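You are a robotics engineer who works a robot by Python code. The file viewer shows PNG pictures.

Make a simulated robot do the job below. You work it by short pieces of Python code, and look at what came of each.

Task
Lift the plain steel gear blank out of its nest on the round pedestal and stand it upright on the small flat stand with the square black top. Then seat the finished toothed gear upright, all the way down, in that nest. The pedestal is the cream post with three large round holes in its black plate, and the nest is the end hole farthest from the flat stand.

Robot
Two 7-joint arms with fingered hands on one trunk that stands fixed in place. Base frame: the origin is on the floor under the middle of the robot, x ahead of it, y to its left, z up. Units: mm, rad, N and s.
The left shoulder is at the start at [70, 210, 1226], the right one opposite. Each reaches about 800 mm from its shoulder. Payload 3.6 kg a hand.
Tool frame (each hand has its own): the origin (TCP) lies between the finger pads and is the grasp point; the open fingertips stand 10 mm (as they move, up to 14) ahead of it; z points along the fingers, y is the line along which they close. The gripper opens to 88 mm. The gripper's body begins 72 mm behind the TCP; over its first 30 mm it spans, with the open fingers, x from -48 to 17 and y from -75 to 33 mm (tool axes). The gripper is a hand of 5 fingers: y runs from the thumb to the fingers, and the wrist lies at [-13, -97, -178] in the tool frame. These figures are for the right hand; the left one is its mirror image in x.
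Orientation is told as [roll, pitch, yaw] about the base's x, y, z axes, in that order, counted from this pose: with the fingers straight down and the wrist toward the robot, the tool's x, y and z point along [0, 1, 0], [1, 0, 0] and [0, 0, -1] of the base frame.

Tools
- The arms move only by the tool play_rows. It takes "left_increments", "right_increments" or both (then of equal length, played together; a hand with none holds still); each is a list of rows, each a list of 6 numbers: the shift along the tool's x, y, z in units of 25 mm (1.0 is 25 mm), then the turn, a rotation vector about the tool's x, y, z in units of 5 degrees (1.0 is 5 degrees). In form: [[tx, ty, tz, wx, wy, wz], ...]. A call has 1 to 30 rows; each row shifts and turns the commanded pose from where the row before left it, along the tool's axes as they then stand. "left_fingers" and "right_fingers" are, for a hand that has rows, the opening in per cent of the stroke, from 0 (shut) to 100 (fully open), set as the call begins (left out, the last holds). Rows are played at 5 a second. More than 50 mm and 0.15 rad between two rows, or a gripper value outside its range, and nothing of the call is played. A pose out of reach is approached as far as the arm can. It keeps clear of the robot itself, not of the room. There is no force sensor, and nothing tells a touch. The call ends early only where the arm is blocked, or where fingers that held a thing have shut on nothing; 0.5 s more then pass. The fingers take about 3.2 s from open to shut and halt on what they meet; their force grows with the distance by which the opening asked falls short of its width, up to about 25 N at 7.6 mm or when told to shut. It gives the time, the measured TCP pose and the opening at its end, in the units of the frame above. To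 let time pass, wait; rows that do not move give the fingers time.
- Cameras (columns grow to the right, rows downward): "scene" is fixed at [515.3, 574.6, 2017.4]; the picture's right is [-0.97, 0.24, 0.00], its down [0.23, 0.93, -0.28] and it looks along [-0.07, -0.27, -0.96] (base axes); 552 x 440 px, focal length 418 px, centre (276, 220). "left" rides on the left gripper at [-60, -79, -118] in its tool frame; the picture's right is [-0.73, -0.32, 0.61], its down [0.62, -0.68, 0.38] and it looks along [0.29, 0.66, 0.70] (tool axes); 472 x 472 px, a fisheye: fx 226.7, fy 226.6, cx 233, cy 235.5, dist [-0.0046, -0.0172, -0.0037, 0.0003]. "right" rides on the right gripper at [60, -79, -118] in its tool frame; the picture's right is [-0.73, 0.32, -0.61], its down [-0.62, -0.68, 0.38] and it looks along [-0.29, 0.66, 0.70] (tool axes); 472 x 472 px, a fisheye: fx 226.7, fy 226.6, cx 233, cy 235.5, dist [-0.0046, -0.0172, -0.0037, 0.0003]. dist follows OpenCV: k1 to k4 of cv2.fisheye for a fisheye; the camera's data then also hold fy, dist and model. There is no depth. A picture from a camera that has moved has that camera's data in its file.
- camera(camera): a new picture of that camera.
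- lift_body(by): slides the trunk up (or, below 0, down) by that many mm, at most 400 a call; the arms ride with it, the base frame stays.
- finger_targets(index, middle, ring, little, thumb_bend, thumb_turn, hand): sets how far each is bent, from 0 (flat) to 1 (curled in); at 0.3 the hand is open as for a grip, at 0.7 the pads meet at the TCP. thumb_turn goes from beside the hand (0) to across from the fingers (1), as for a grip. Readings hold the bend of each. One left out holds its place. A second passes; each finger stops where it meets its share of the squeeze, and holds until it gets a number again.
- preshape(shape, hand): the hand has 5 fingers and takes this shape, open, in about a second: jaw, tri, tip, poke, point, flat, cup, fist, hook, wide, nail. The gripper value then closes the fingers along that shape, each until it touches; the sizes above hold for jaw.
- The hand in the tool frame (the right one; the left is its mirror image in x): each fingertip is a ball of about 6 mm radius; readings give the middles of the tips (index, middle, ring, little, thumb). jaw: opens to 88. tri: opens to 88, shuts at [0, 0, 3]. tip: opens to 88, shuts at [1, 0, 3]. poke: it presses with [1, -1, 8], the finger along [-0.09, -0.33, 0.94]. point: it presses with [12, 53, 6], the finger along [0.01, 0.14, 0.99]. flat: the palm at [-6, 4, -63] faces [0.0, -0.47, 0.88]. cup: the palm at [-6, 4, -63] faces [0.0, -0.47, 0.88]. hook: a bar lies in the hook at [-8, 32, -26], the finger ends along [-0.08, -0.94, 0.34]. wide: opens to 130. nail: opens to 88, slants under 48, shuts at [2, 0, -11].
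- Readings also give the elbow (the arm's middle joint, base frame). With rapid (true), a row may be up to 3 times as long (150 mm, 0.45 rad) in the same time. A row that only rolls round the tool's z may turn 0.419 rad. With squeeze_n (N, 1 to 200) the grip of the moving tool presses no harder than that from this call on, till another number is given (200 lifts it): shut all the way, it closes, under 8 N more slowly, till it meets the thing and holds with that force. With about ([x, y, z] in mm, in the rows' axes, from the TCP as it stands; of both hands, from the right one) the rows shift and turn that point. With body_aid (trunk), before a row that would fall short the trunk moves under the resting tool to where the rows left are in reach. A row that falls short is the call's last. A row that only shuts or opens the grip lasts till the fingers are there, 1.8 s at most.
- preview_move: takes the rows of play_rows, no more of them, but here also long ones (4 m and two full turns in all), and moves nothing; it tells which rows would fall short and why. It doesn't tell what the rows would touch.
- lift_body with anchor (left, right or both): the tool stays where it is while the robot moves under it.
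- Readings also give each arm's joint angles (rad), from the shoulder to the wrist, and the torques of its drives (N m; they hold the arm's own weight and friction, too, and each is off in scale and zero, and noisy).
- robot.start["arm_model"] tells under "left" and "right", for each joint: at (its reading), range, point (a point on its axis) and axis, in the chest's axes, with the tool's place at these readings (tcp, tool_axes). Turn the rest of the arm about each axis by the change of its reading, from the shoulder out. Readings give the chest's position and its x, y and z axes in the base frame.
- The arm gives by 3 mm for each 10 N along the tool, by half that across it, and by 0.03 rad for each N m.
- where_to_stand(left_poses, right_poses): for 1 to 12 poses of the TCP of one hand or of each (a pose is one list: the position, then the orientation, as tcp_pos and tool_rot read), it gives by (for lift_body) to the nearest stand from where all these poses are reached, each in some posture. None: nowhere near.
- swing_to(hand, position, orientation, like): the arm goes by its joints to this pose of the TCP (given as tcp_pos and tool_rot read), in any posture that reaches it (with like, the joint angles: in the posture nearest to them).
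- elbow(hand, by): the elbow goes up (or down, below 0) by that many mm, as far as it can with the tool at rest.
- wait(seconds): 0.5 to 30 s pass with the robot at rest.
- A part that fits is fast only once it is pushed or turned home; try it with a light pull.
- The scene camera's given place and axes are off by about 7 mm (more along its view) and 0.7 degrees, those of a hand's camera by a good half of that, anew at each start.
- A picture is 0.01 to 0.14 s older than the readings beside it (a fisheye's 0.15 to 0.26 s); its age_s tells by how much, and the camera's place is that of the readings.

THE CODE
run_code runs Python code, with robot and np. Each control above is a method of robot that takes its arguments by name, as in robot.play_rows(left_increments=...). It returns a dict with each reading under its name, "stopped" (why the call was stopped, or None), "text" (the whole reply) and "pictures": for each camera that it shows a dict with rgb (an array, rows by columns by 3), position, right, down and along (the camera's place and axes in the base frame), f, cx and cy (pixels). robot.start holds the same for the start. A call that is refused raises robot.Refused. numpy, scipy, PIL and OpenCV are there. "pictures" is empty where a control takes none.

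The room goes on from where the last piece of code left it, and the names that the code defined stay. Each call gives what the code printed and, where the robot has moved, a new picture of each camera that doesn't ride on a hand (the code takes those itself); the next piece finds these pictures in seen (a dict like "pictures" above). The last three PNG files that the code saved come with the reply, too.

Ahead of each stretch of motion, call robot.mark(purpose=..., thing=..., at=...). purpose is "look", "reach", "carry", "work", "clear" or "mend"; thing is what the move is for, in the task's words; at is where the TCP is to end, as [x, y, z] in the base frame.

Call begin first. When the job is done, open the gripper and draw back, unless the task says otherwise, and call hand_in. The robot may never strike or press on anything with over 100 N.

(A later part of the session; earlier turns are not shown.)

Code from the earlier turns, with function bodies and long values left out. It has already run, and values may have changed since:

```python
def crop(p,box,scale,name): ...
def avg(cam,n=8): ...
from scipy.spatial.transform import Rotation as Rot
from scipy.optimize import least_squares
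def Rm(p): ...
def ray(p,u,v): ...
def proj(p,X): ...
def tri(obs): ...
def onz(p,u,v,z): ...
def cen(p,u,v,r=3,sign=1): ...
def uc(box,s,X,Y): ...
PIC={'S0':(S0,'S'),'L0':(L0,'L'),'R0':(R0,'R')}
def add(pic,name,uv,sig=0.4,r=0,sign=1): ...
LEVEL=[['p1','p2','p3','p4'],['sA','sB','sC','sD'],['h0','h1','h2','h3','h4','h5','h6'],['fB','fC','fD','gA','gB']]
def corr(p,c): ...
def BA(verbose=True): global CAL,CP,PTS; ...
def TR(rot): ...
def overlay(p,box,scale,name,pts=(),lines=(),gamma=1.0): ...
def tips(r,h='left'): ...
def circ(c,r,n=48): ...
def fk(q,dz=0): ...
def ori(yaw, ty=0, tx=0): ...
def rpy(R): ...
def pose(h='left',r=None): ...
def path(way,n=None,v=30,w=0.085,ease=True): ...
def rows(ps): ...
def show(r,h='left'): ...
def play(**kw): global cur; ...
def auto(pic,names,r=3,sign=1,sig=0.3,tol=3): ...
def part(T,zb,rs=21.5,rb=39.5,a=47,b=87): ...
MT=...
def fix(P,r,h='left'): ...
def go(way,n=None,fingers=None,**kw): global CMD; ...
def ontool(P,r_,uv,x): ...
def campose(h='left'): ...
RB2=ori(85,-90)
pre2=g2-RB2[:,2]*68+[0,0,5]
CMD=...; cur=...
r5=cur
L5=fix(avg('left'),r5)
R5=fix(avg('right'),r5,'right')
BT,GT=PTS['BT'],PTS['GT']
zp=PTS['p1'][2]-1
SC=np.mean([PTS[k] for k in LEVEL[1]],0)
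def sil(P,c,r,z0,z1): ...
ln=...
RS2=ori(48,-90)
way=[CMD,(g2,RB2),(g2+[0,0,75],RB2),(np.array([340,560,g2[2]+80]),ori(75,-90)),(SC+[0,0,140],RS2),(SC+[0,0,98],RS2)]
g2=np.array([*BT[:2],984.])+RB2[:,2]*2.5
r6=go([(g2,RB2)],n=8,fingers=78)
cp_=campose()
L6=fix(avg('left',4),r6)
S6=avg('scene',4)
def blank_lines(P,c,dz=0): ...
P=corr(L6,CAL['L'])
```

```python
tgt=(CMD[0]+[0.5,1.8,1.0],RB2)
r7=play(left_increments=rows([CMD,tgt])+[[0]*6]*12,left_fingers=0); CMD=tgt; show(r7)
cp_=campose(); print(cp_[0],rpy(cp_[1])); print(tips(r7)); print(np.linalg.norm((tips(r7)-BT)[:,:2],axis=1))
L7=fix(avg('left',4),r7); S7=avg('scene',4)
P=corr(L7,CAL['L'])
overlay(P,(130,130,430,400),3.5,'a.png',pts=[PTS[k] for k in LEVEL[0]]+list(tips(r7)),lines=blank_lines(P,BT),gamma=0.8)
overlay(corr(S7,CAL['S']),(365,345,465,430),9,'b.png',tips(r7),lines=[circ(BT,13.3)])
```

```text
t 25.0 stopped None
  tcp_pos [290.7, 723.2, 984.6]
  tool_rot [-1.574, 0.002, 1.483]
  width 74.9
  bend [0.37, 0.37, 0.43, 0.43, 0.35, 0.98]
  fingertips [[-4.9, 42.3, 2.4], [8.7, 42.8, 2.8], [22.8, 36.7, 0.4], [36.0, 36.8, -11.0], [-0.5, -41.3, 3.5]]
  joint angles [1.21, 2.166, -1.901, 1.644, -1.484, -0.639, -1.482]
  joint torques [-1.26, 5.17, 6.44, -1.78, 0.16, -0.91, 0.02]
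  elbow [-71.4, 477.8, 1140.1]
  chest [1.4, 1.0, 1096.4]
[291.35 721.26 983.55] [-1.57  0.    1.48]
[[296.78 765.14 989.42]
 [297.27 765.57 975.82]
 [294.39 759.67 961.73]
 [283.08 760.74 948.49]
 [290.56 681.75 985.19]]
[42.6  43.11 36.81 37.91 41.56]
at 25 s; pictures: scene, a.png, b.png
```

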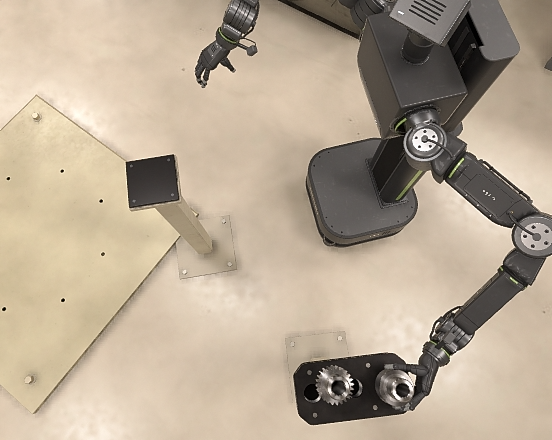

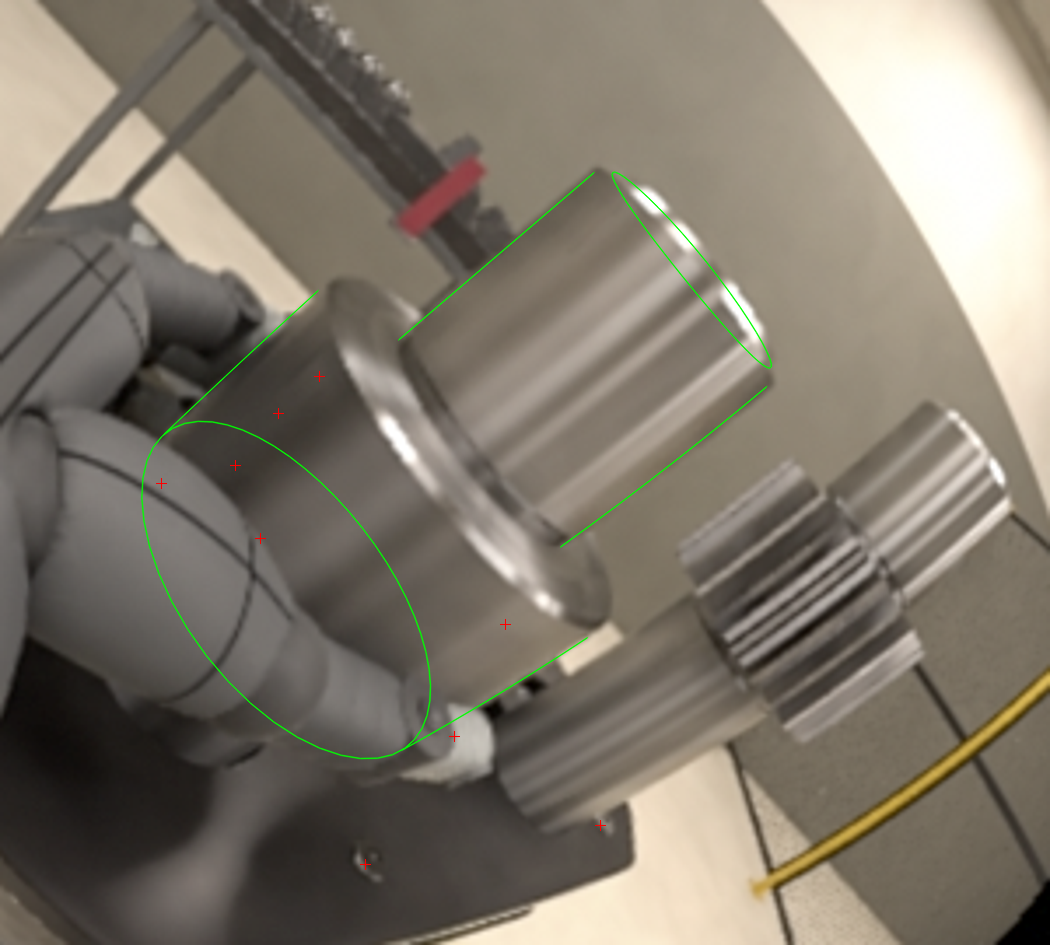

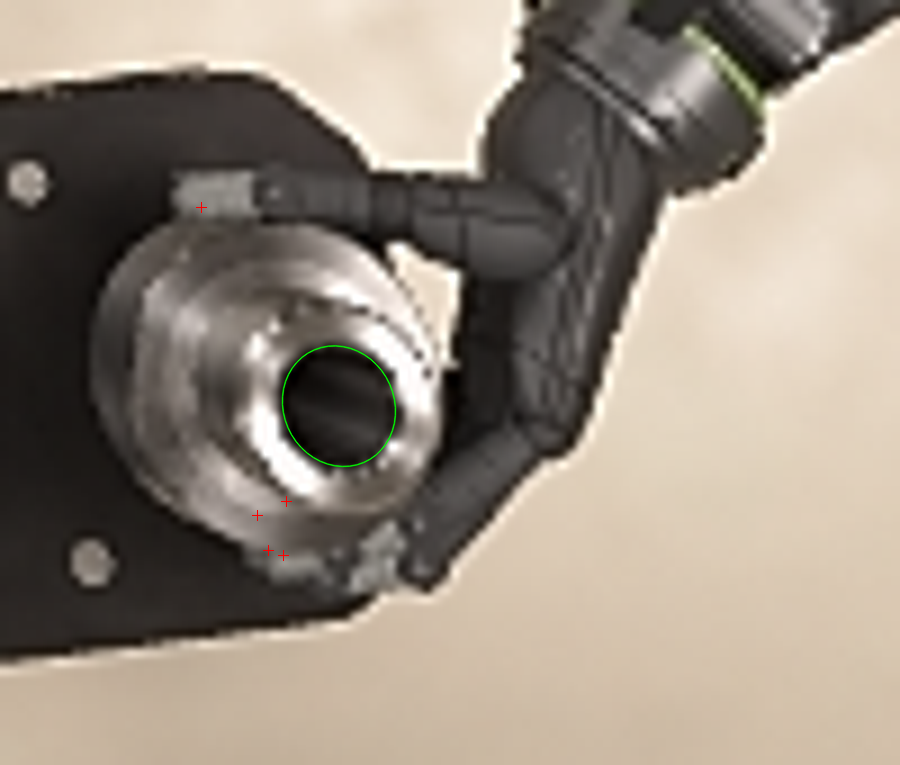

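```python
cur=robot.finger_targets(index=0.7,middle=0.7,ring=0.7,little=0.7,thumb_bend=0.7,hand='left'); show(cur); r8=cur
print(np.linalg.norm((tips(r8)-BT)[:,:2],axis=1))
print(robot.preview_move(left_increments=[[0]*6])['text'])
L8=fix(avg('left',4),r8); S8=avg('scene',4)
P=corr(L8,CAL['L'])
overlay(P,(130,130,430,400),3.5,'a.png',pts=[PTS[k] for k in LEVEL[0]]+list(tips(r8)),lines=blank_lines(P,BT),gamma=0.8)
overlay(corr(S8,CAL['S']),(365,345,465,430),9,'b.png',tips(r8),lines=[circ(BT,13.3)])
```

```text
t 26.0 stopped None
  tcp_pos [292.1, 725.4, 983.0]
  tool_rot [-1.57, -0.007, 1.489]
  width 70.4
  bend [0.38, 0.39, 0.51, 0.51, 0.39, 0.98]
  fingertips [[-5.2, 41.8, 3.4], [10.1, 40.6, 3.7], [28.2, 24.6, 4.9], [39.7, 23.9, -6.7], [-0.2, -44.8, 2.1]]
  joint angles [1.215, 2.164, -1.901, 1.642, -1.475, -0.641, -1.501]
  joint torques [-1.45, 4.21, 4.5, 0.1, -0.22, -0.66, 0.31]
  elbow [-75.5, 478.6, 1137.9]
  chest [0.4, 3.0, 1096.0]
[44.61 43.57 28.3  26.81 42.73]
every row is in reach
left fingertips at the last pose, as now bent (base frame): [[298.0, 764.0, 989.0], [299.0, 763.0, 974.0], [298.0, 747.0, 956.0], [287.0, 748.0, 944.0], [290.0, 679.0, 983.0]]
at 26 s; pictures: scene, a.png, b.png
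```

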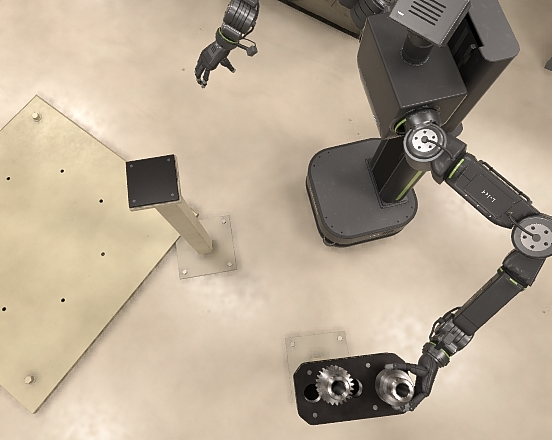

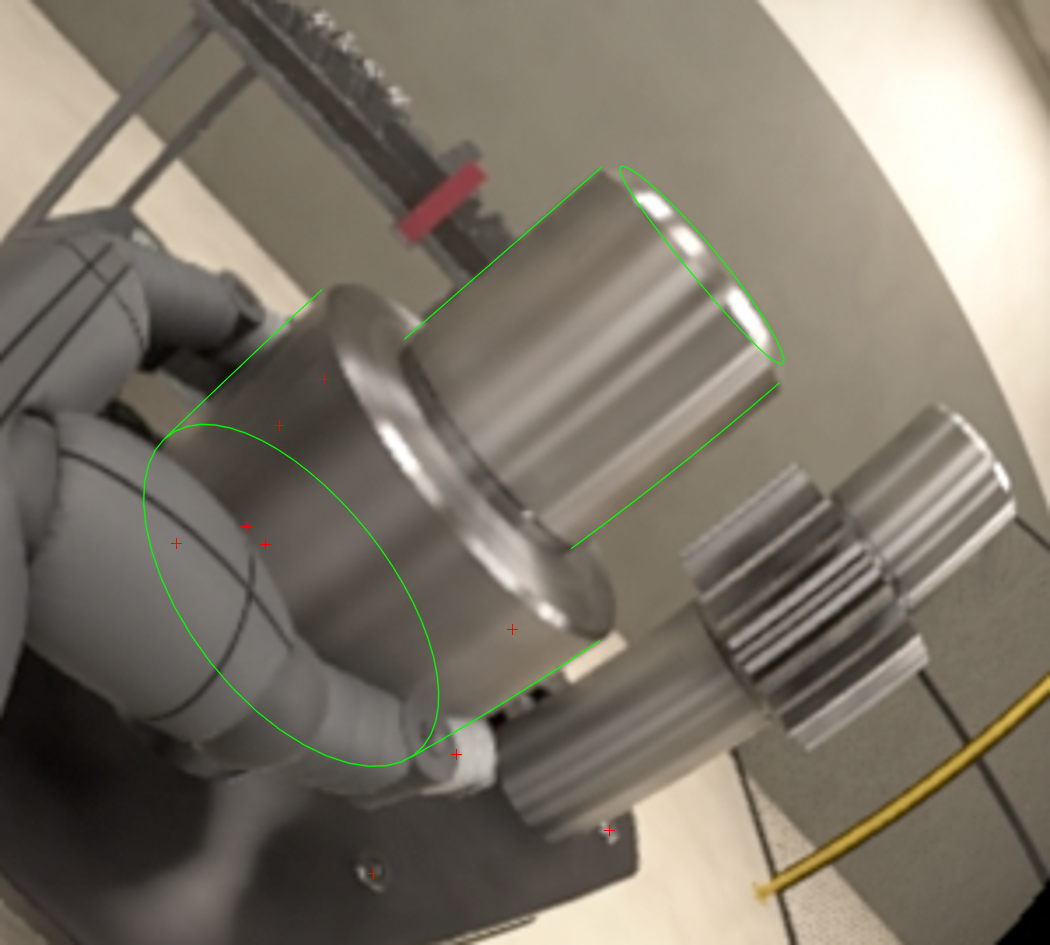

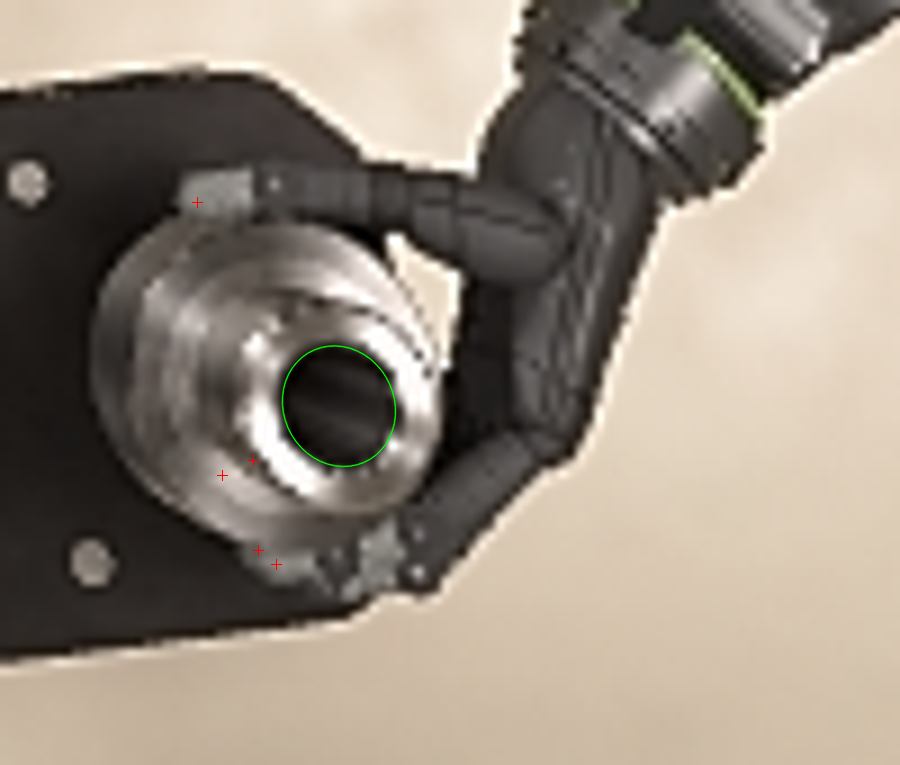

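```python
def jac(q):
    p,R_,_=fk(q); J=np.zeros((6,7))
    for i in range(7):
        d=q.copy(); d[i]+=1e-5; p2,R2,_=fk(d); J[:3,i]=(p2-p)/1e-5/1000; J[3:,i]=Rot.from_matrix(R2@R_.T).as_rotvec()/1e-5
    return J
SG=np.array([.7,.7,.6,.5,.1,.1,.08])
def force(r,t0):
    J=jac(np.array(r['left_joint angles'])); dt=np.array(r['left_joint torques'])-t0
    A=-J[:3].T/SG[:,None]; F=np.linalg.lstsq(A,dt/SG,rcond=None)[0]
    A6=np.r_[-J.T/SG[:,None],np.c_[np.zeros((3,3)),np.eye(3)/0.3]]; W=np.linalg.lstsq(A6,np.r_[dt/SG,0,0,0],rcond=None)[0]
    return F,dt+J[:3].T@F,W
t0=(np.array(r6['left_joint torques'])+r7['left_joint torques'])/2
print(force(r8,t0))
robot.mark(purpose='carry',thing='plain steel gear blank',at=[float(SC[0]),float(SC[1]),995.])
r9=go([(CMD[0]+[0,0,12],RB2)],n=6); print(force(r9,t0))
cp_=campose(); print(cp_[0],rpy(cp_[1]))
L9=fix(avg('left',4),r9); S9=avg('scene',4)
P=corr(L9,CAL['L'])
overlay(P,(130,130,430,400),3.5,'a.png',pts=[PTS[k] for k in LEVEL[0]]+list(tips(r9)),lines=blank_lines(P,BT),gamma=0.8)
overlay(corr(S9,CAL['S']),(365,345,465,430),9,'b.png',tips(r9),lines=[circ(BT,13.3)])
```

```text
(array([1.38, 3.3 , 1.09]), array([ 0.17, -0.41, -0.69,  0.52,  0.03,  0.04,  0.38]), array([2.5 , 5.12, 1.64, 0.3 , 0.2 , 0.11]))
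t 27.8 stopped None
  tcp_pos [291.3, 725.5, 992.2]
  tool_rot [-1.57, -0.008, 1.486]
  width 70.4
  bend [0.38, 0.39, 0.51, 0.51, 0.39, 1.0]
  fingertips [[-4.4, 40.8, 3.0], [10.1, 40.6, 3.7], [29.0, 23.8, 3.7], [45.2, 23.0, -8.6], [5.6, -44.0, 1.1]]
  joint angles [1.201, 2.185, -1.868, 1.66, -1.48, -0.62, -1.494]
  joint torques [1.73, 8.89, 15.11, -2.23, 0.6, -4.35, 0.93]
  elbow [-76.5, 475.0, 1143.2]
  chest [2.9, 5.1, 1096.6]
  cmd [291.89 724.86 997.  ] err [-0.59  0.64 -4.8 ] [0.46 0.01 0.14]
(array([  0.33,   0.74, -18.16]), array([-0.99,  0.6 ,  0.94,  0.41, -0.06,  0.13,  0.41]), array([  1.78,   2.41, -19.53,   0.47,  -0.19,   0.24]))
[291.84 725.81 992.6 ] [-1.57 -0.01  1.49]
at 28 s; pictures: scene, a.png, b.png
```

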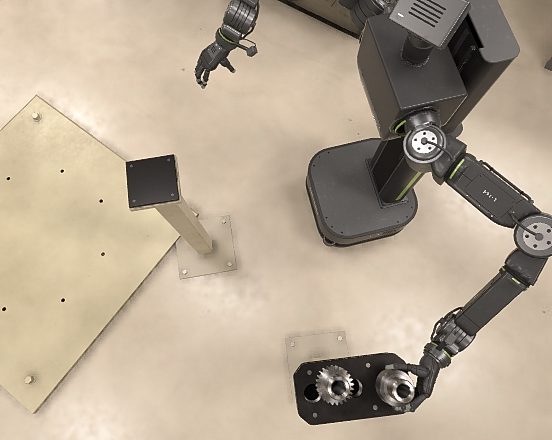

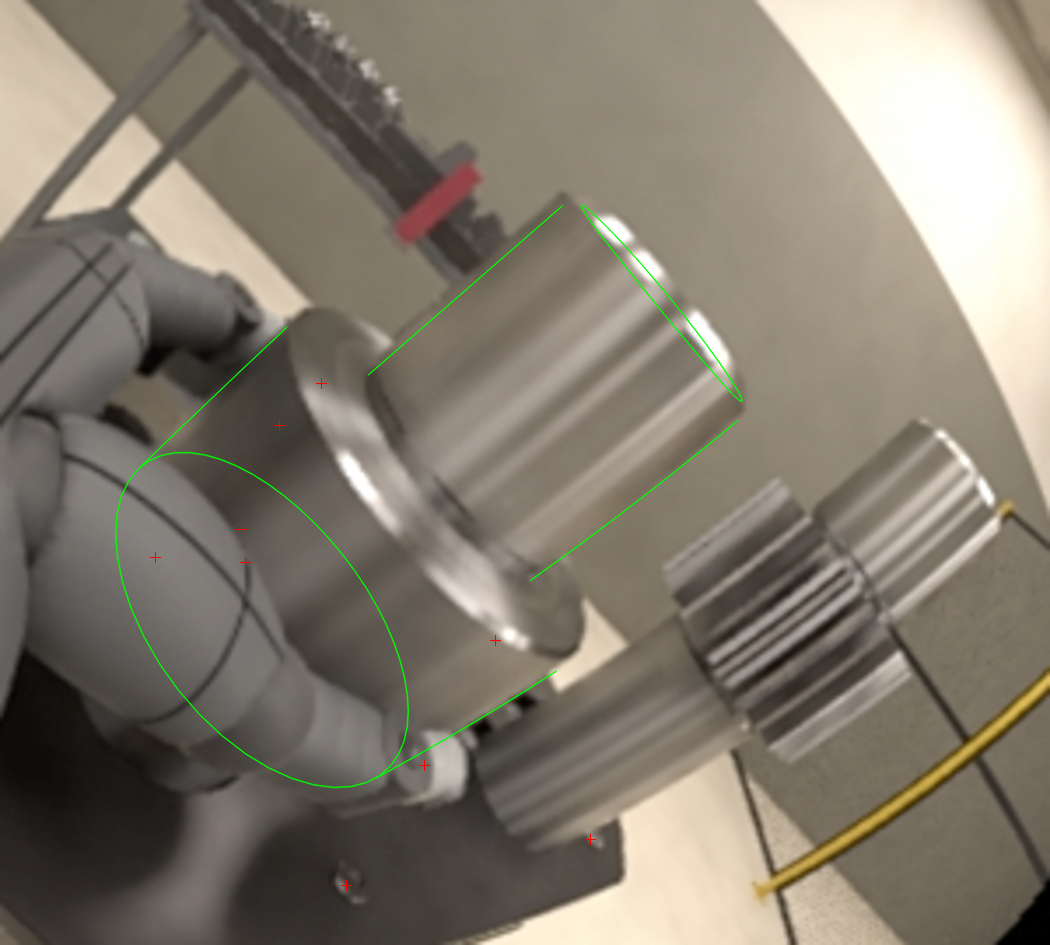

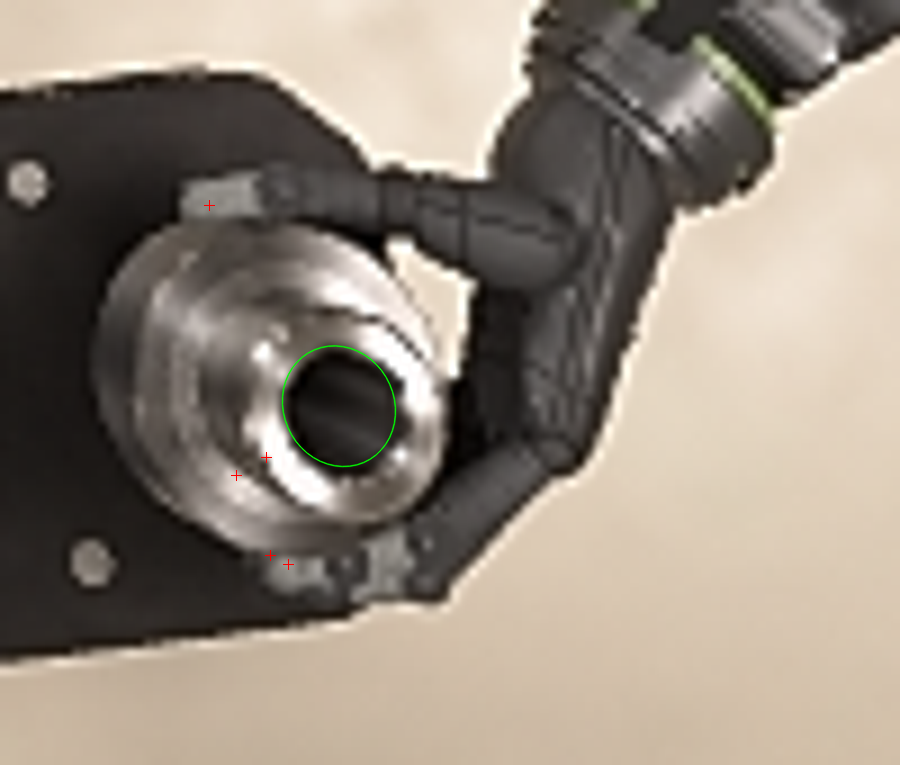

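```python
r10=go([(CMD[0]+[0,0,26],RB2)],n=7); print(force(r10,t0))
cp_=campose(); print(cp_[0],rpy(cp_[1]))
L10=fix(avg('left',4),r10); S10=avg('scene',4)
P=corr(L10,CAL['L']); dz=pose()[0][2]-992.2+2
overlay(P,(130,130,430,400),3.5,'a.png',pts=[PTS[k] for k in LEVEL[0]]+list(tips(r10)),lines=blank_lines(P,BT,dz),gamma=0.8)
overlay(corr(S10,CAL['S']),(365,345,465,430),9,'b.png',tips(r10),lines=[circ(BT+[0,0,dz],13.3)])
```

```text
t 29.5 stopped None
  tcp_pos [292.3, 724.9, 1020.1]
  tool_rot [-1.571, 0.003, 1.486]
  width 70.5
  bend [0.38, 0.39, 0.5, 0.5, 0.39, 1.0]
  fingertips [[-4.4, 40.8, 3.0], [10.1, 40.6, 3.7], [31.1, 23.7, 4.3], [44.8, 24.3, -8.4], [7.3, -44.0, 1.2]]
  joint angles [1.164, 2.234, -1.775, 1.7, -1.475, -0.553, -1.475]
  joint torques [3.2, 11.38, 19.52, -3.46, 0.86, -6.08, 0.85]
  elbow [-84.4, 468.7, 1155.9]
  chest [3.2, 5.9, 1094.8]
  cmd [ 291.89  724.86 1023.  ] err [ 0.41  0.04 -2.9 ] [-0.17  0.    0.14]
(array([  1.23,   1.63, -26.54]), array([-1.3 ,  0.86,  1.49, -0.05, -0.08,  0.09,  0.08]), array([  1.63,   1.79, -28.35,   0.21,  -0.36,   0.13]))
[ 292.84  724.21 1019.19] [-1.57  0.    1.48]
at 30 s; pictures: scene, a.png, b.png
```

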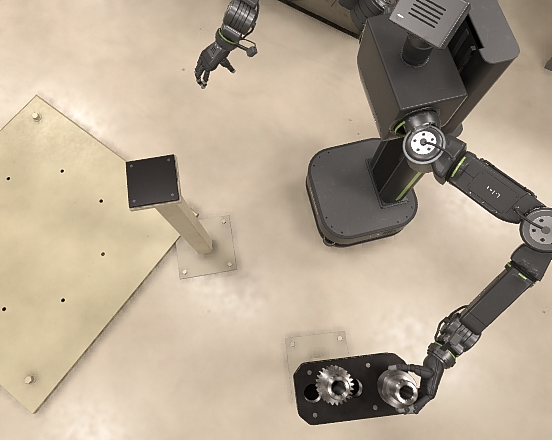

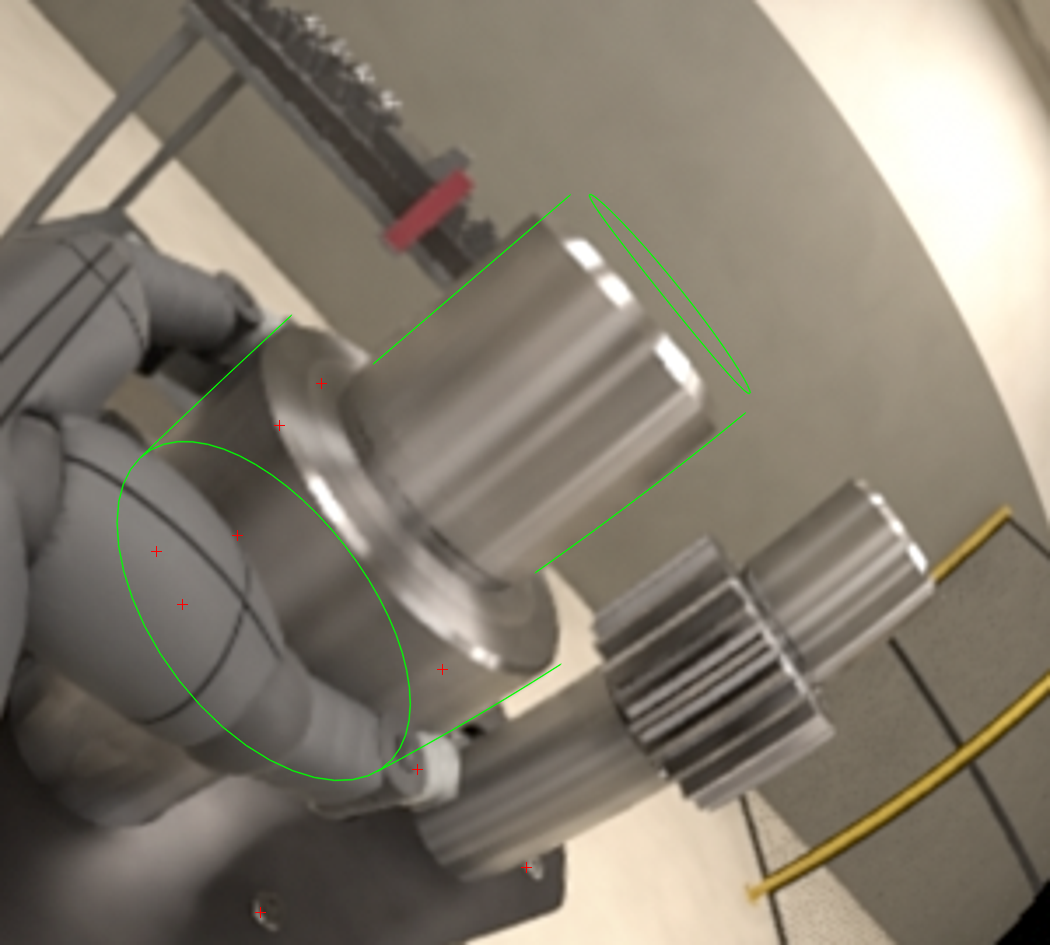

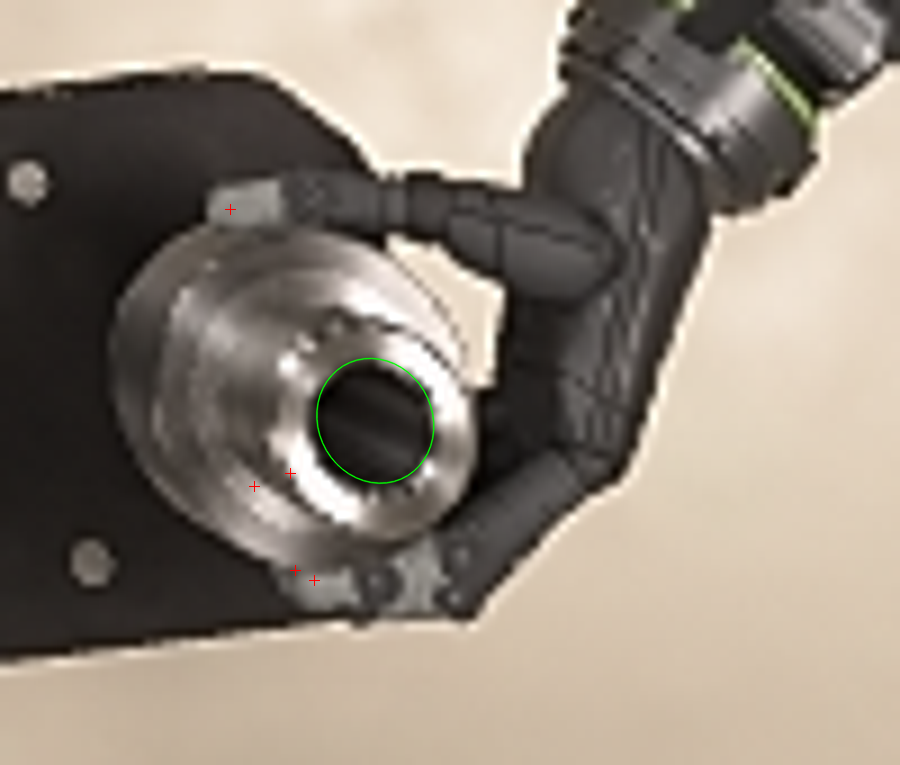

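```python
from scipy.ndimage import map_coordinates, gaussian_filter
def axisR(x): return Rot.from_rotvec([x[3],x[4],0]).as_matrix()   # x: top centre, tilt about base x,y
def feat(P,x,f):
    A=axisR(x); c=A.T@(P['position']-x[:3]); a=np.arctan2(c[1],c[0])
    if f[0]=='sil':
        _,r,d0,d1,s,n=f; b=a+s*np.arccos(r/np.hypot(c[0],c[1])); d=np.linspace(d0,d1,n)
        X=np.stack([r*np.cos(b)+0*d,r*np.sin(b)+0*d,-d],1)
    else:
        _,r,d,a0,a1,n=f; t=a+np.radians(np.linspace(a0,a1,n)); X=np.stack([r*np.cos(t),r*np.sin(t),-d+0*t],1)
    return X@A.T+x[:3]
def edges(P,uv,rng):
    t=np.gradient(uv,axis=0); t/=np.linalg.norm(t,axis=1)[:,None]; nn=np.stack([-t[:,1],t[:,0]],1)
    im=np.sqrt(P['rgb'].astype(float)); s=np.arange(-rng-1,rng+1.01,0.25); out=[];w=[]
    for u,n_,t_ in zip(uv,nn,t):
        pr=0
        for k in (-1,0,1):
            q=u+k*t_+s[:,None]*n_; pr=pr+np.stack([map_coordinates(im[...,c],[q[:,1],q[:,0]],order=1) for c in range(3)],1)/3
        g=np.linalg.norm(pr[6:]-pr[:-6],axis=1); ss=s[3:-3]; i=np.argmax(g*np.exp(-0.5*(ss/rng)**2))
        out.append(u+ss[i]*n_); w.append(min(1,g[i]/0.8))
    return np.array(out),nn,np.array(w)
def fit(x,views,rngs=(4,2.5,1.5,1.5),free=(0,1,2,3,4),rep=False):
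    x=np.array(x,float); free=list(free)
    for rng in rngs:
        E=[(P,f,*edges(P,proj(P,feat(P,x,f)),rng if P.get('model') else min(rng,1.5))) for P,fs in views for f in fs]
        def parts(y):
            xx=x.copy(); xx[free]=y
            return [((proj(P,feat(P,xx,f))-e)*n).sum(1)*w for P,f,e,n,w in E]
        s=least_squares(lambda y:np.concatenate(parts(y)),x[free],loss='soft_l1',f_scale=0.4,x_scale=np.array([1,1,1,.01,.01])[free]); x[free]=s.x
    if rep:
        for (P,f,*_),r_ in zip(E,parts(s.x)): print('   ',f,'%.2f %.2f'%(np.median(r_),np.std(r_)))
    print('top',x[:3],'lean of top toward x,y (deg)',np.degrees([x[4],-x[3]]),'bottom',x[:3]-axisR(x)[:,2]*180); return x
FBL=[('sil',23,5,42,1,10),('sil',23,5,42,-1,10),('sil',38.5,54,78,1,6),('sil',38.5,54,78,-1,6),('arc',37.5,49.5,85,125,6),('arc',37.5,49.5,-125,-85,6),('arc',38.5,51.5,-60,60,12),('arc',23,2.5,-60,60,10)]
FS=[('arc',13.8,2,0,345,24)]
def show_fit(P,x,fs,box,sc,name,extra=(),gamma=0.8): overlay(P,box,sc,name,lines=[feat(P,x,f) for f in list(fs)+list(extra)],gamma=gamma)
x5=fit([*BT[:2],1063,0,0],[(CP['L5'],FBL),(CP['S0'],FS)],rep=True)
x8=fit(x5,[(corr(L8,CAL['L']),FBL),(corr(S8,CAL['S']),FS)],rep=True)
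x9=fit(x5+[0,1,2,0,0],[(corr(L9,CAL['L']),FBL),(corr(S9,CAL['S']),FS)])
x10=fit(x5+[-2,2,21,0,0],[(corr(L10,CAL['L']),FBL),(corr(S10,CAL['S']),FS)],rep=True)
show_fit(corr(L10,CAL['L']),x10,FBL,(130,130,430,400),3.5,'a.png',[('sil',23,93,180,1,5),('sil',23,93,180,-1,5),('arc',23,180,-90,90,12)])
show_fit(corr(S10,CAL['S']),x10,FS,(365,345,465,430),9,'b.png',[('arc',38.5,51,0,360,30),('arc',38.5,92,0,360,30)])
```

```text
('sil', 23, 5, 42, 1, 10) -1.38 0.90
    ('sil', 23, 5, 42, -1, 10) -0.22 0.23
    ('sil', 38.5, 54, 78, 1, 6) 0.35 0.55
    ('sil', 38.5, 54, 78, -1, 6) 0.27 0.00
    ('arc', 37.5, 49.5, 85, 125, 6) 0.03 0.15
    ('arc', 37.5, 49.5, -125, -85, 6) -0.23 0.22
    ('arc', 38.5, 51.5, -60, 60, 12) -0.01 0.30
    ('arc', 23, 2.5, -60, 60, 10) 0.20 0.92
    ('arc', 13.8, 2, 0, 345, 24) -0.18 0.71
top [ 288.93  725.18 1064.91] lean of top toward x,y (deg) [0.67 1.23] bottom [286.82 721.32 884.97]
    ('sil', 23, 5, 42, 1, 10) 1.13 0.48
    ('sil', 23, 5, 42, -1, 10) -0.29 0.47
    ('sil', 38.5, 54, 78, 1, 6) -0.32 0.31
    ('sil', 38.5, 54, 78, -1, 6) 0.38 0.49
    ('arc', 37.5, 49.5, 85, 125, 6) 0.13 0.28
    ('arc', 37.5, 49.5, -125, -85, 6) 0.12 0.31
    ('arc', 38.5, 51.5, -60, 60, 12) 0.23 0.59
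    ('arc', 23, 2.5, -60, 60, 10) -0.10 0.38
    ('arc', 13.8, 2, 0, 345, 24) -0.00 0.31
top [ 290.02  723.48 1063.65] lean of top toward x,y (deg) [1.26 1.  ] bottom [286.05 720.33 883.72]
top [ 288.85  725.45 1065.86] lean of top toward x,y (deg) [1.12 2.15] bottom [285.32 718.71 886.02]
    ('sil', 23, 5, 42, 1, 10) -0.77 0.17
    ('sil', 23, 5, 42, -1, 10) 0.26 0.59
    ('sil', 38.5, 54, 78, 1, 6) 0.82 0.97
    ('sil', 38.5, 54, 78, -1, 6) 0.08 0.52
    ('arc', 37.5, 49.5, 85, 125, 6) -0.06 0.72
    ('arc', 37.5, 49.5, -125, -85, 6) -0.22 0.51
    ('arc', 38.5, 51.5, -60, 60, 12) 0.27 0.68
    ('arc', 23, 2.5, -60, 60, 10) -0.08 0.48
    ('arc', 13.8, 2, 0, 345, 24) -0.25 1.00
top [ 289.1   728.64 1086.88] lean of top toward x,y (deg) [-1.98  2.39] bottom [295.31 721.15 907.15]
at 30 s; pictures: a.png, b.png
```

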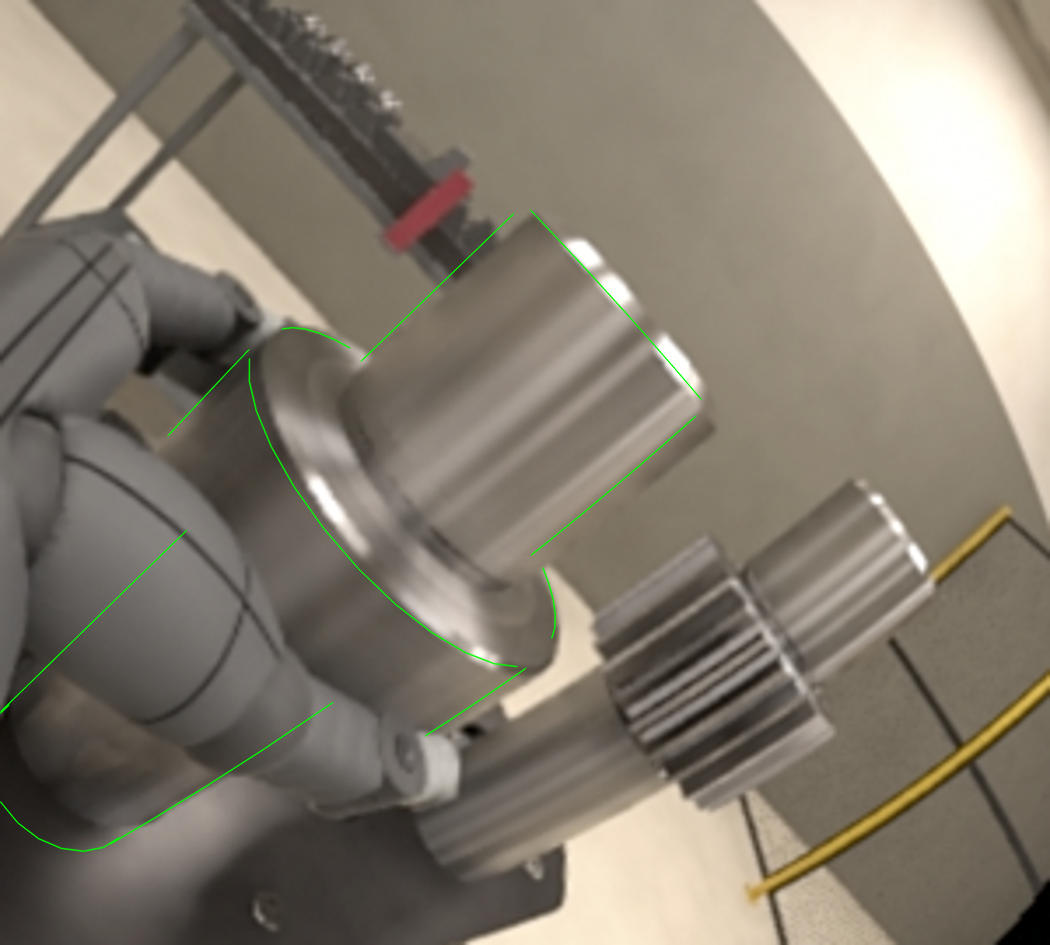

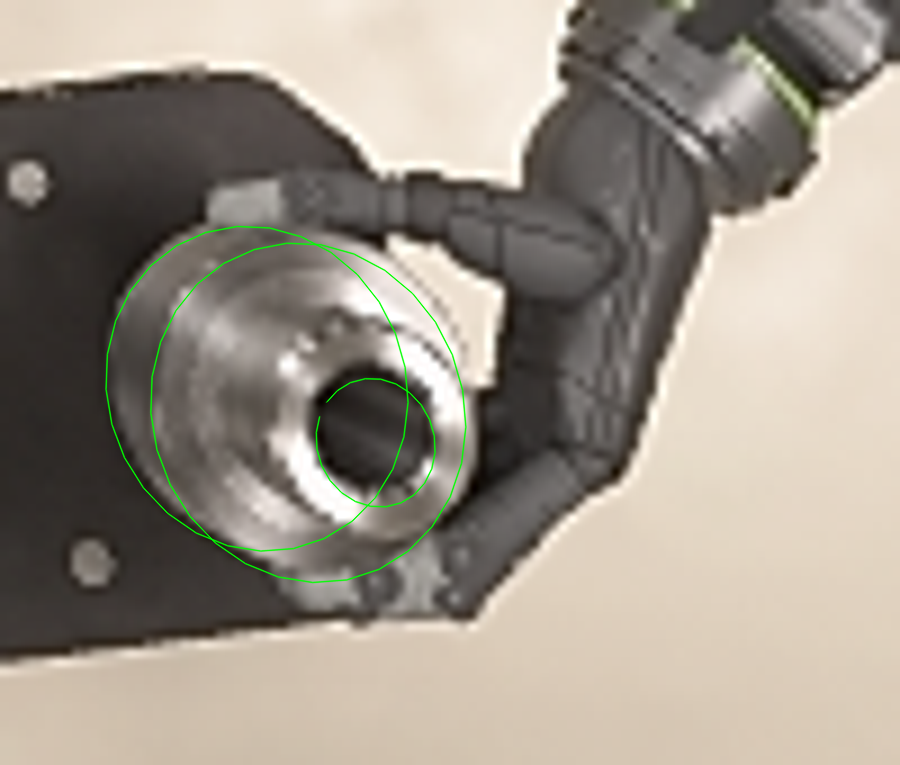

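```python
def curve_d(c,u):
    a=c[:-1];b=c[1:];t=np.clip(((u-a)*(b-a)).sum(1)/((b-a)**2).sum(1),0,1);q=a+t[:,None]*(b-a);d=np.linalg.norm(u-q,axis=1);i=np.argmin(d)
    e=(b-a)[i];return d[i]*np.sign(e[0]*(u-q[i])[1]-e[1]*(u-q[i])[0])
def mfit(x,obs,free=(0,1,2,3,4),rep=True):
    x=np.array(x,float);free=list(free)
    def res(y):
        xx=x.copy();xx[free]=y;r=[]
        for P,f,uvs in obs:
            if f[0]=='axis': r+=list((proj(P,xx[:3]-axisR(xx)[:,2]*f[1])[0]-uvs[0])*2)
            elif f[0]=='corner': r+=list(proj(P,feat(P,xx,('sil',f[1],f[2],f[2],f[3],1)))[0]-uvs[0])
            else:
                c=proj(P,feat(P,xx,f)); r+=[curve_d(c,np.array(u)) for u in uvs]
        return np.array(r)
    s=least_squares(res,x[free],x_scale=np.array([1,1,1,.01,.01])[free],loss='soft_l1');x[free]=s.x
    if rep: print('res',res(s.x).round(1))
    print('top',x[:3],'lean of top toward x,y (deg)',np.degrees([x[4],-x[3]]),'bottom',x[:3]-axisR(x)[:,2]*180); return x
def U(box,s,*pts): return [np.array(uc(box,s,*p)) for p in pts]
def blankobs(P,Sx,c1,s1,c2,s2,f1,f2,bore,b=(130,130),sc=3.5,sb=(365,345),ss=9):
    return [(P,('corner',23,2.5,-1),U(b,sc,c1)),(P,('sil',23,0,55,-1,12),U(b,sc,*s1)),(P,('corner',23,2.5,1),U(b,sc,c2)),(P,('sil',23,0,55,1,12),U(b,sc,*s2)),
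      (P,('sil',38.5,45,95,-1,12),U(b,sc,*f1)),(P,('sil',38.5,45,95,1,12),U(b,sc,*f2)),(Sx,('axis',2),U(sb,ss,bore))]
x7=mfit([*BT[:2],1063,0,0],blankobs(corr(L7,CAL['L']),corr(S7,CAL['S']),(599,167),[(520,234),(430,311)],(774,379),[(690,447),(590,521)],[(300,305),(200,403)],[(560,650),(490,692)],(339,404)))
x10=mfit([*BT[:2],1084,0,0],blankobs(corr(L10,CAL['L']),corr(S10,CAL['S']),(535,213),[(470,270),(400,331)],(715,427),[(640,488),(548,564)],[(250,350),(215,385)],[(500,686),(450,718)],(371,431)))
```

```text
res [ 0.3 -0.4  0.1  0.1 -0.5  0.4 -0.1  0.2  0.5 -0.3 -0.   0.2  0.8  0.5]
top [ 288.6   723.25 1064.09] lean of top toward x,y (deg) [-1.52 -1.03] bottom [293.38 726.5  884.19]
res [ 0.5 -0.2  0.3  0.5 -0.9 -0.1 -1.  -2.8  0.2 -0.   0.8  0.2  0.  -1.3]
top [ 288.83  724.95 1086.63] lean of top toward x,y (deg) [-1.99 -0.6 ] bottom [295.09 726.84 906.75]
at 30 s; pictures: none, as the robot has not moved
```

```python
r11=go([(CMD[0]+[-0.5,0,21],RB2)],n=6); print(force(r11,t0))
cp_=campose(); print(cp_[0],rpy(cp_[1]))
L11=fix(avg('left',4),r11); S11=avg('scene',4)
def carry(x,ra,rb):
    pa,Ra=pose('left',ra) if isinstance(ra,dict) else ra; pb,Rb=pose('left',rb) if isinstance(rb,dict) else rb
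    D=Rb@Ra.T; a=D@axisR(x)[:,2]; w=np.cross([0,0,1],a); w=w/max(np.linalg.norm(w),1e-9)*np.arccos(a[2])
    return np.r_[pb+D@(x[:3]-pa),w[:2]]
FD=[('sil',23,2.5,47,1,10),('sil',23,2.5,47,-1,10),('sil',38.5,52,90,1,6),('sil',38.5,52,90,-1,6),('arc',38,50,0,360,36),('sil',23,130,180,1,5),('arc',23,179,-90,90,12)]
FSD=[('arc',13.8,2,0,360,24),('arc',38.5,51,0,360,30),('arc',38.5,92,-90,90,30)]
x11=carry(x10,r10,r11)
show_fit(corr(L11,CAL['L']),x11,FD,(110,150,410,420),3.5,'a.png')
show_fit(corr(S11,CAL['S']),x11,FSD,(365,345,465,430),9,'b.png')
crop(np.stack([L10['rgb'][...,1],L11['rgb'][...,1],L11['rgb'][...,1]],2),(110,150,410,420),3.5,'c.png')
```

```text
t 31.9 stopped None
  tcp_pos [291.5, 724.9, 1042.8]
  tool_rot [-1.571, 0.001, 1.486]
  width 70.5
  bend [0.38, 0.39, 0.5, 0.5, 0.39, 1.0]
  fingertips [[-4.4, 40.8, 3.0], [10.1, 40.6, 3.7], [30.9, 24.9, 4.5], [44.8, 24.3, -8.4], [7.3, -44.0, 1.2]]
  joint angles [1.164, 2.274, -1.707, 1.724, -1.485, -0.485, -1.457]
  joint torques [3.67, 11.34, 19.58, -3.38, 0.99, -6.06, 0.88]
  elbow [-92.1, 460.4, 1161.3]
  chest [3.2, 5.9, 1094.5]
  cmd [ 291.39  724.86 1044.  ] err [ 0.11  0.04 -1.2 ] [-0.06 -0.01  0.14]
(array([  0.91,   1.09, -26.56]), array([-0.85,  0.84,  1.25,  0.28, -0.03,  0.09,  0.11]), array([  1.54,   2.  , -28.14,   0.24,  -0.31,   0.04]))
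[ 291.88  724.66 1042.55] [-1.57  0.    1.48]
at 32 s; pictures: scene, a.png, b.png, c.png
```

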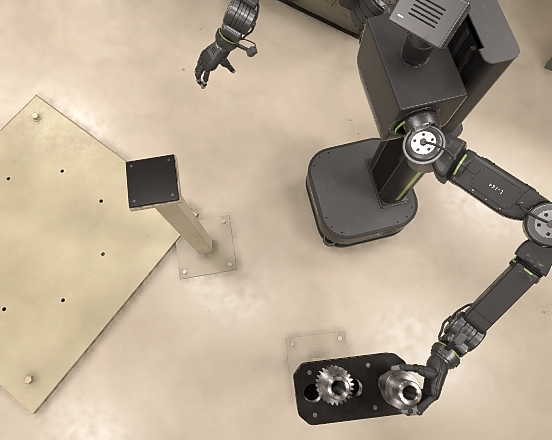

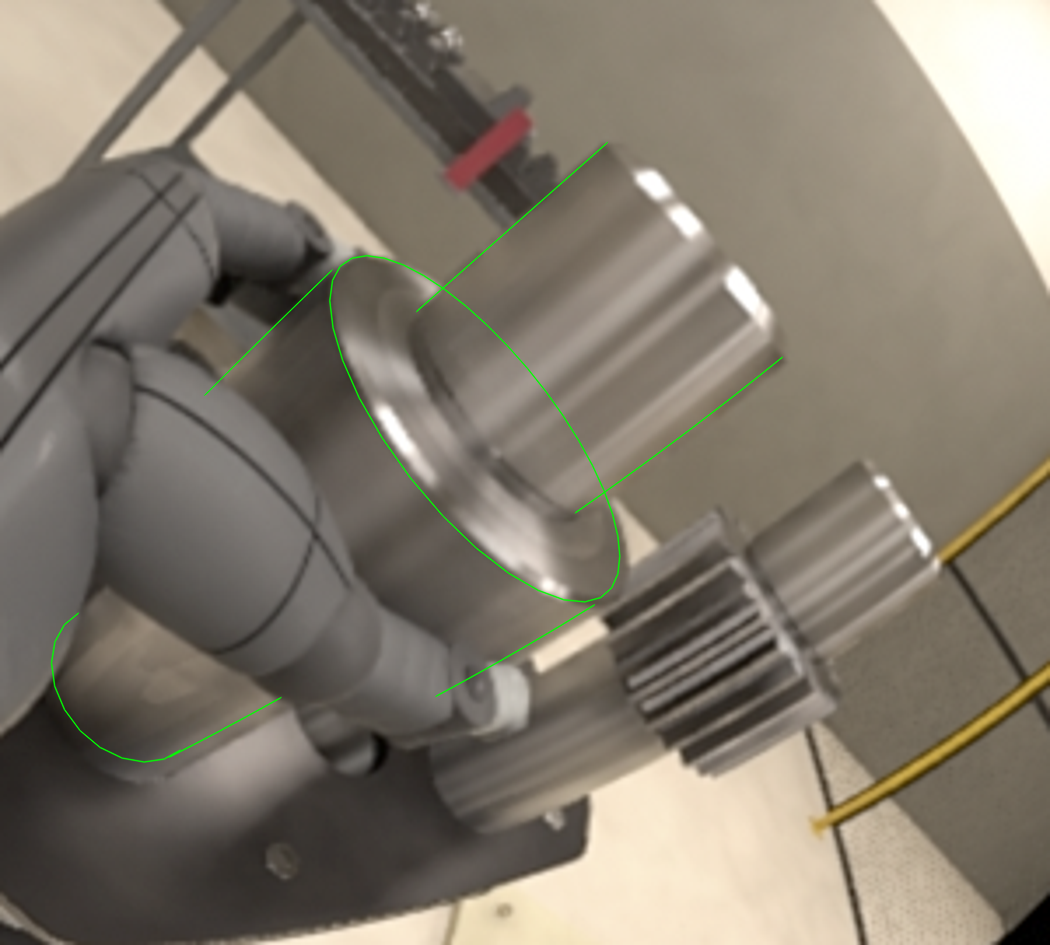

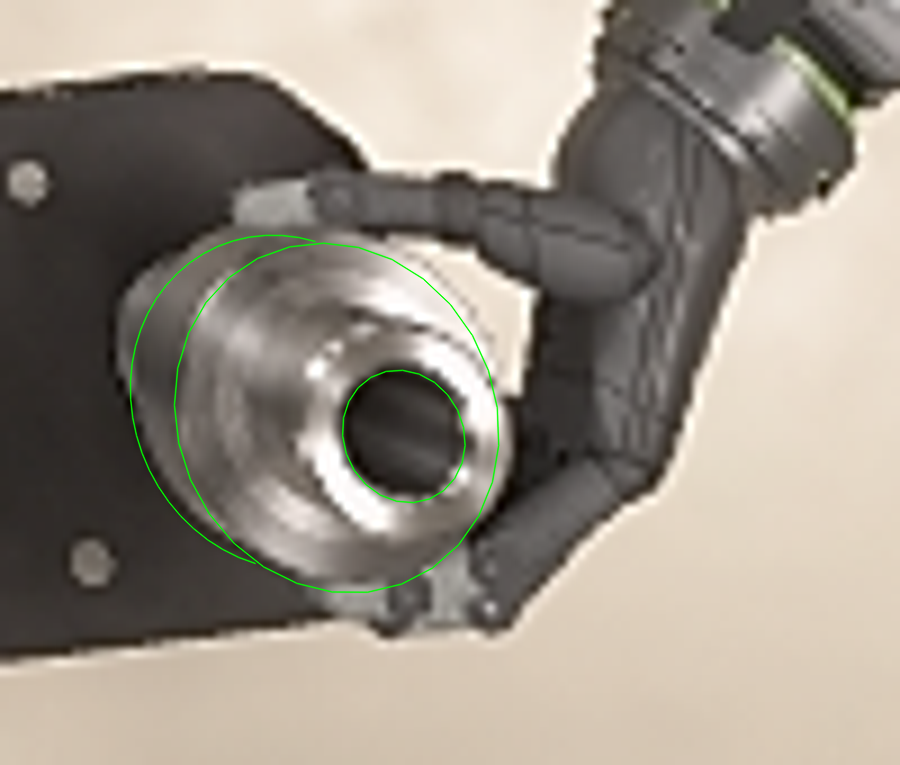

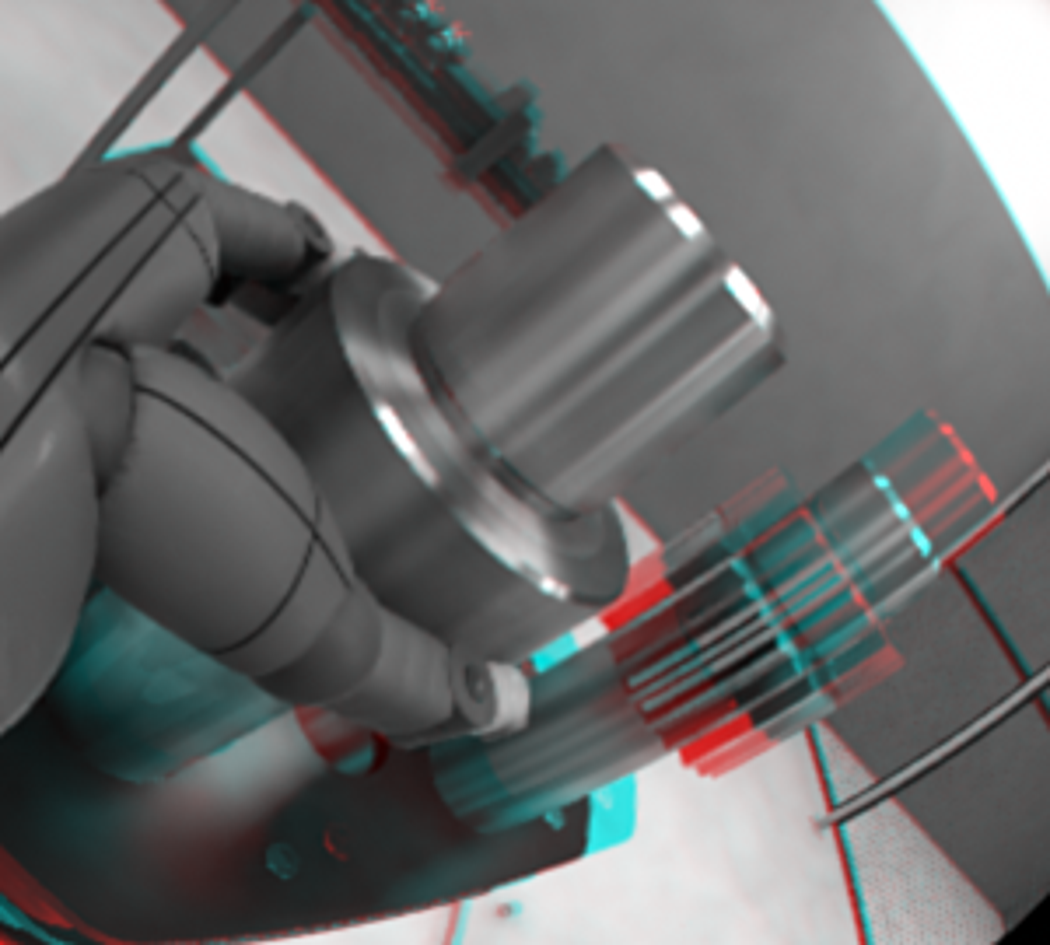

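```python
r12=go([(CMD[0]+[0,0,28],RB2)],n=6); print(force(r12,t0))
L12=fix(avg('left',4),r12); S12=avg('scene',4)
x12=carry(x10,r10,r12)
crop(np.stack([L11['rgb'][...,1],L12['rgb'][...,1],L12['rgb'][...,1]],2),(110,150,410,420),3.5,'c.png')
show_fit(corr(L12,CAL['L']),x12,FD[-2:],(90,290,230,420),7,'a.png',gamma=0.7)
show_fit(corr(S12,CAL['S']),x12,FSD+[('arc',23,179,-90,90,12)],(365,345,465,430),9,'b.png')
RS2=ori(48,-90); hov=np.r_[SC[:2],1036.]+RS2[:,2]*2
way=[CMD,(np.array([325,595,1075.]),ori(80,-90)),(np.array([480,485,1070.]),ori(70,-90)),(np.array([660,290,1060.]),ori(58,-90)),(hov,RS2)]
ps=path(way,n=30)
print(min(np.linalg.norm(p[:2]-GT[:2]) for p,_ in ps), np.array([p for p,_ in ps])[::2])
print(robot.preview_move(left_increments=rows(ps))['text'])
```

```text
t 33.5 stopped None
  tcp_pos [290.3, 723.8, 1069.6]
  tool_rot [-1.571, 0.003, 1.486]
  width 70.5
  bend [0.38, 0.39, 0.5, 0.5, 0.39, 1.0]
  fingertips [[-4.4, 40.8, 3.0], [10.1, 40.6, 3.7], [30.9, 24.9, 4.5], [44.8, 24.3, -8.4], [7.3, -44.0, 1.2]]
  joint angles [1.129, 2.311, -1.623, 1.742, -1.494, -0.428, -1.415]
  joint torques [2.76, 12.24, 20.04, -4.32, 1.1, -5.9, 0.79]
  elbow [-100.6, 454.1, 1173.3]
  chest [3.2, 5.7, 1094.5]
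  cmd [ 291.39  724.86 1072.  ] err [-1.09 -1.06 -2.4 ] [-0.17  0.    0.14]
(array([  1.16,   0.32, -26.08]), array([-1.67,  1.15,  1.93,  0.07, -0.06,  0.11,  0.02]), array([  1.3 ,   0.68, -28.39,   0.22,  -0.48,   0.02]))
125.70586481687343 [[ 291.39  724.86 1072.  ]
 [ 292.08  709.57 1072.56]
 [ 297.27  673.49 1073.69]
 [ 312.81  622.11 1074.8 ]
 [ 345.45  569.76 1074.67]
 [ 410.08  528.87 1072.66]
 [ 477.43  487.17 1070.11]
 [ 532.9   437.33 1067.8 ]
 [ 586.32  383.53 1065.26]
 [ 634.51  326.35 1062.22]
 [ 674.87  266.23 1058.35]
 [ 710.74  202.42 1052.99]
 [ 741.23  137.81 1046.59]
 [ 761.     87.37 1041.16]
 [ 771.89   54.82 1037.52]
 [ 775.96   41.37 1036.  ]]
every row is in reach
left fingertips at the last pose, as now bent (base frame): [[805.0, 68.0, 1039.0], [805.0, 67.0, 1025.0], [795.0, 56.0, 1004.0], [785.0, 63.0, 990.0], [746.0, 6.0, 1028.0]]
at 34 s; pictures: scene, c.png, a.png, b.png
```

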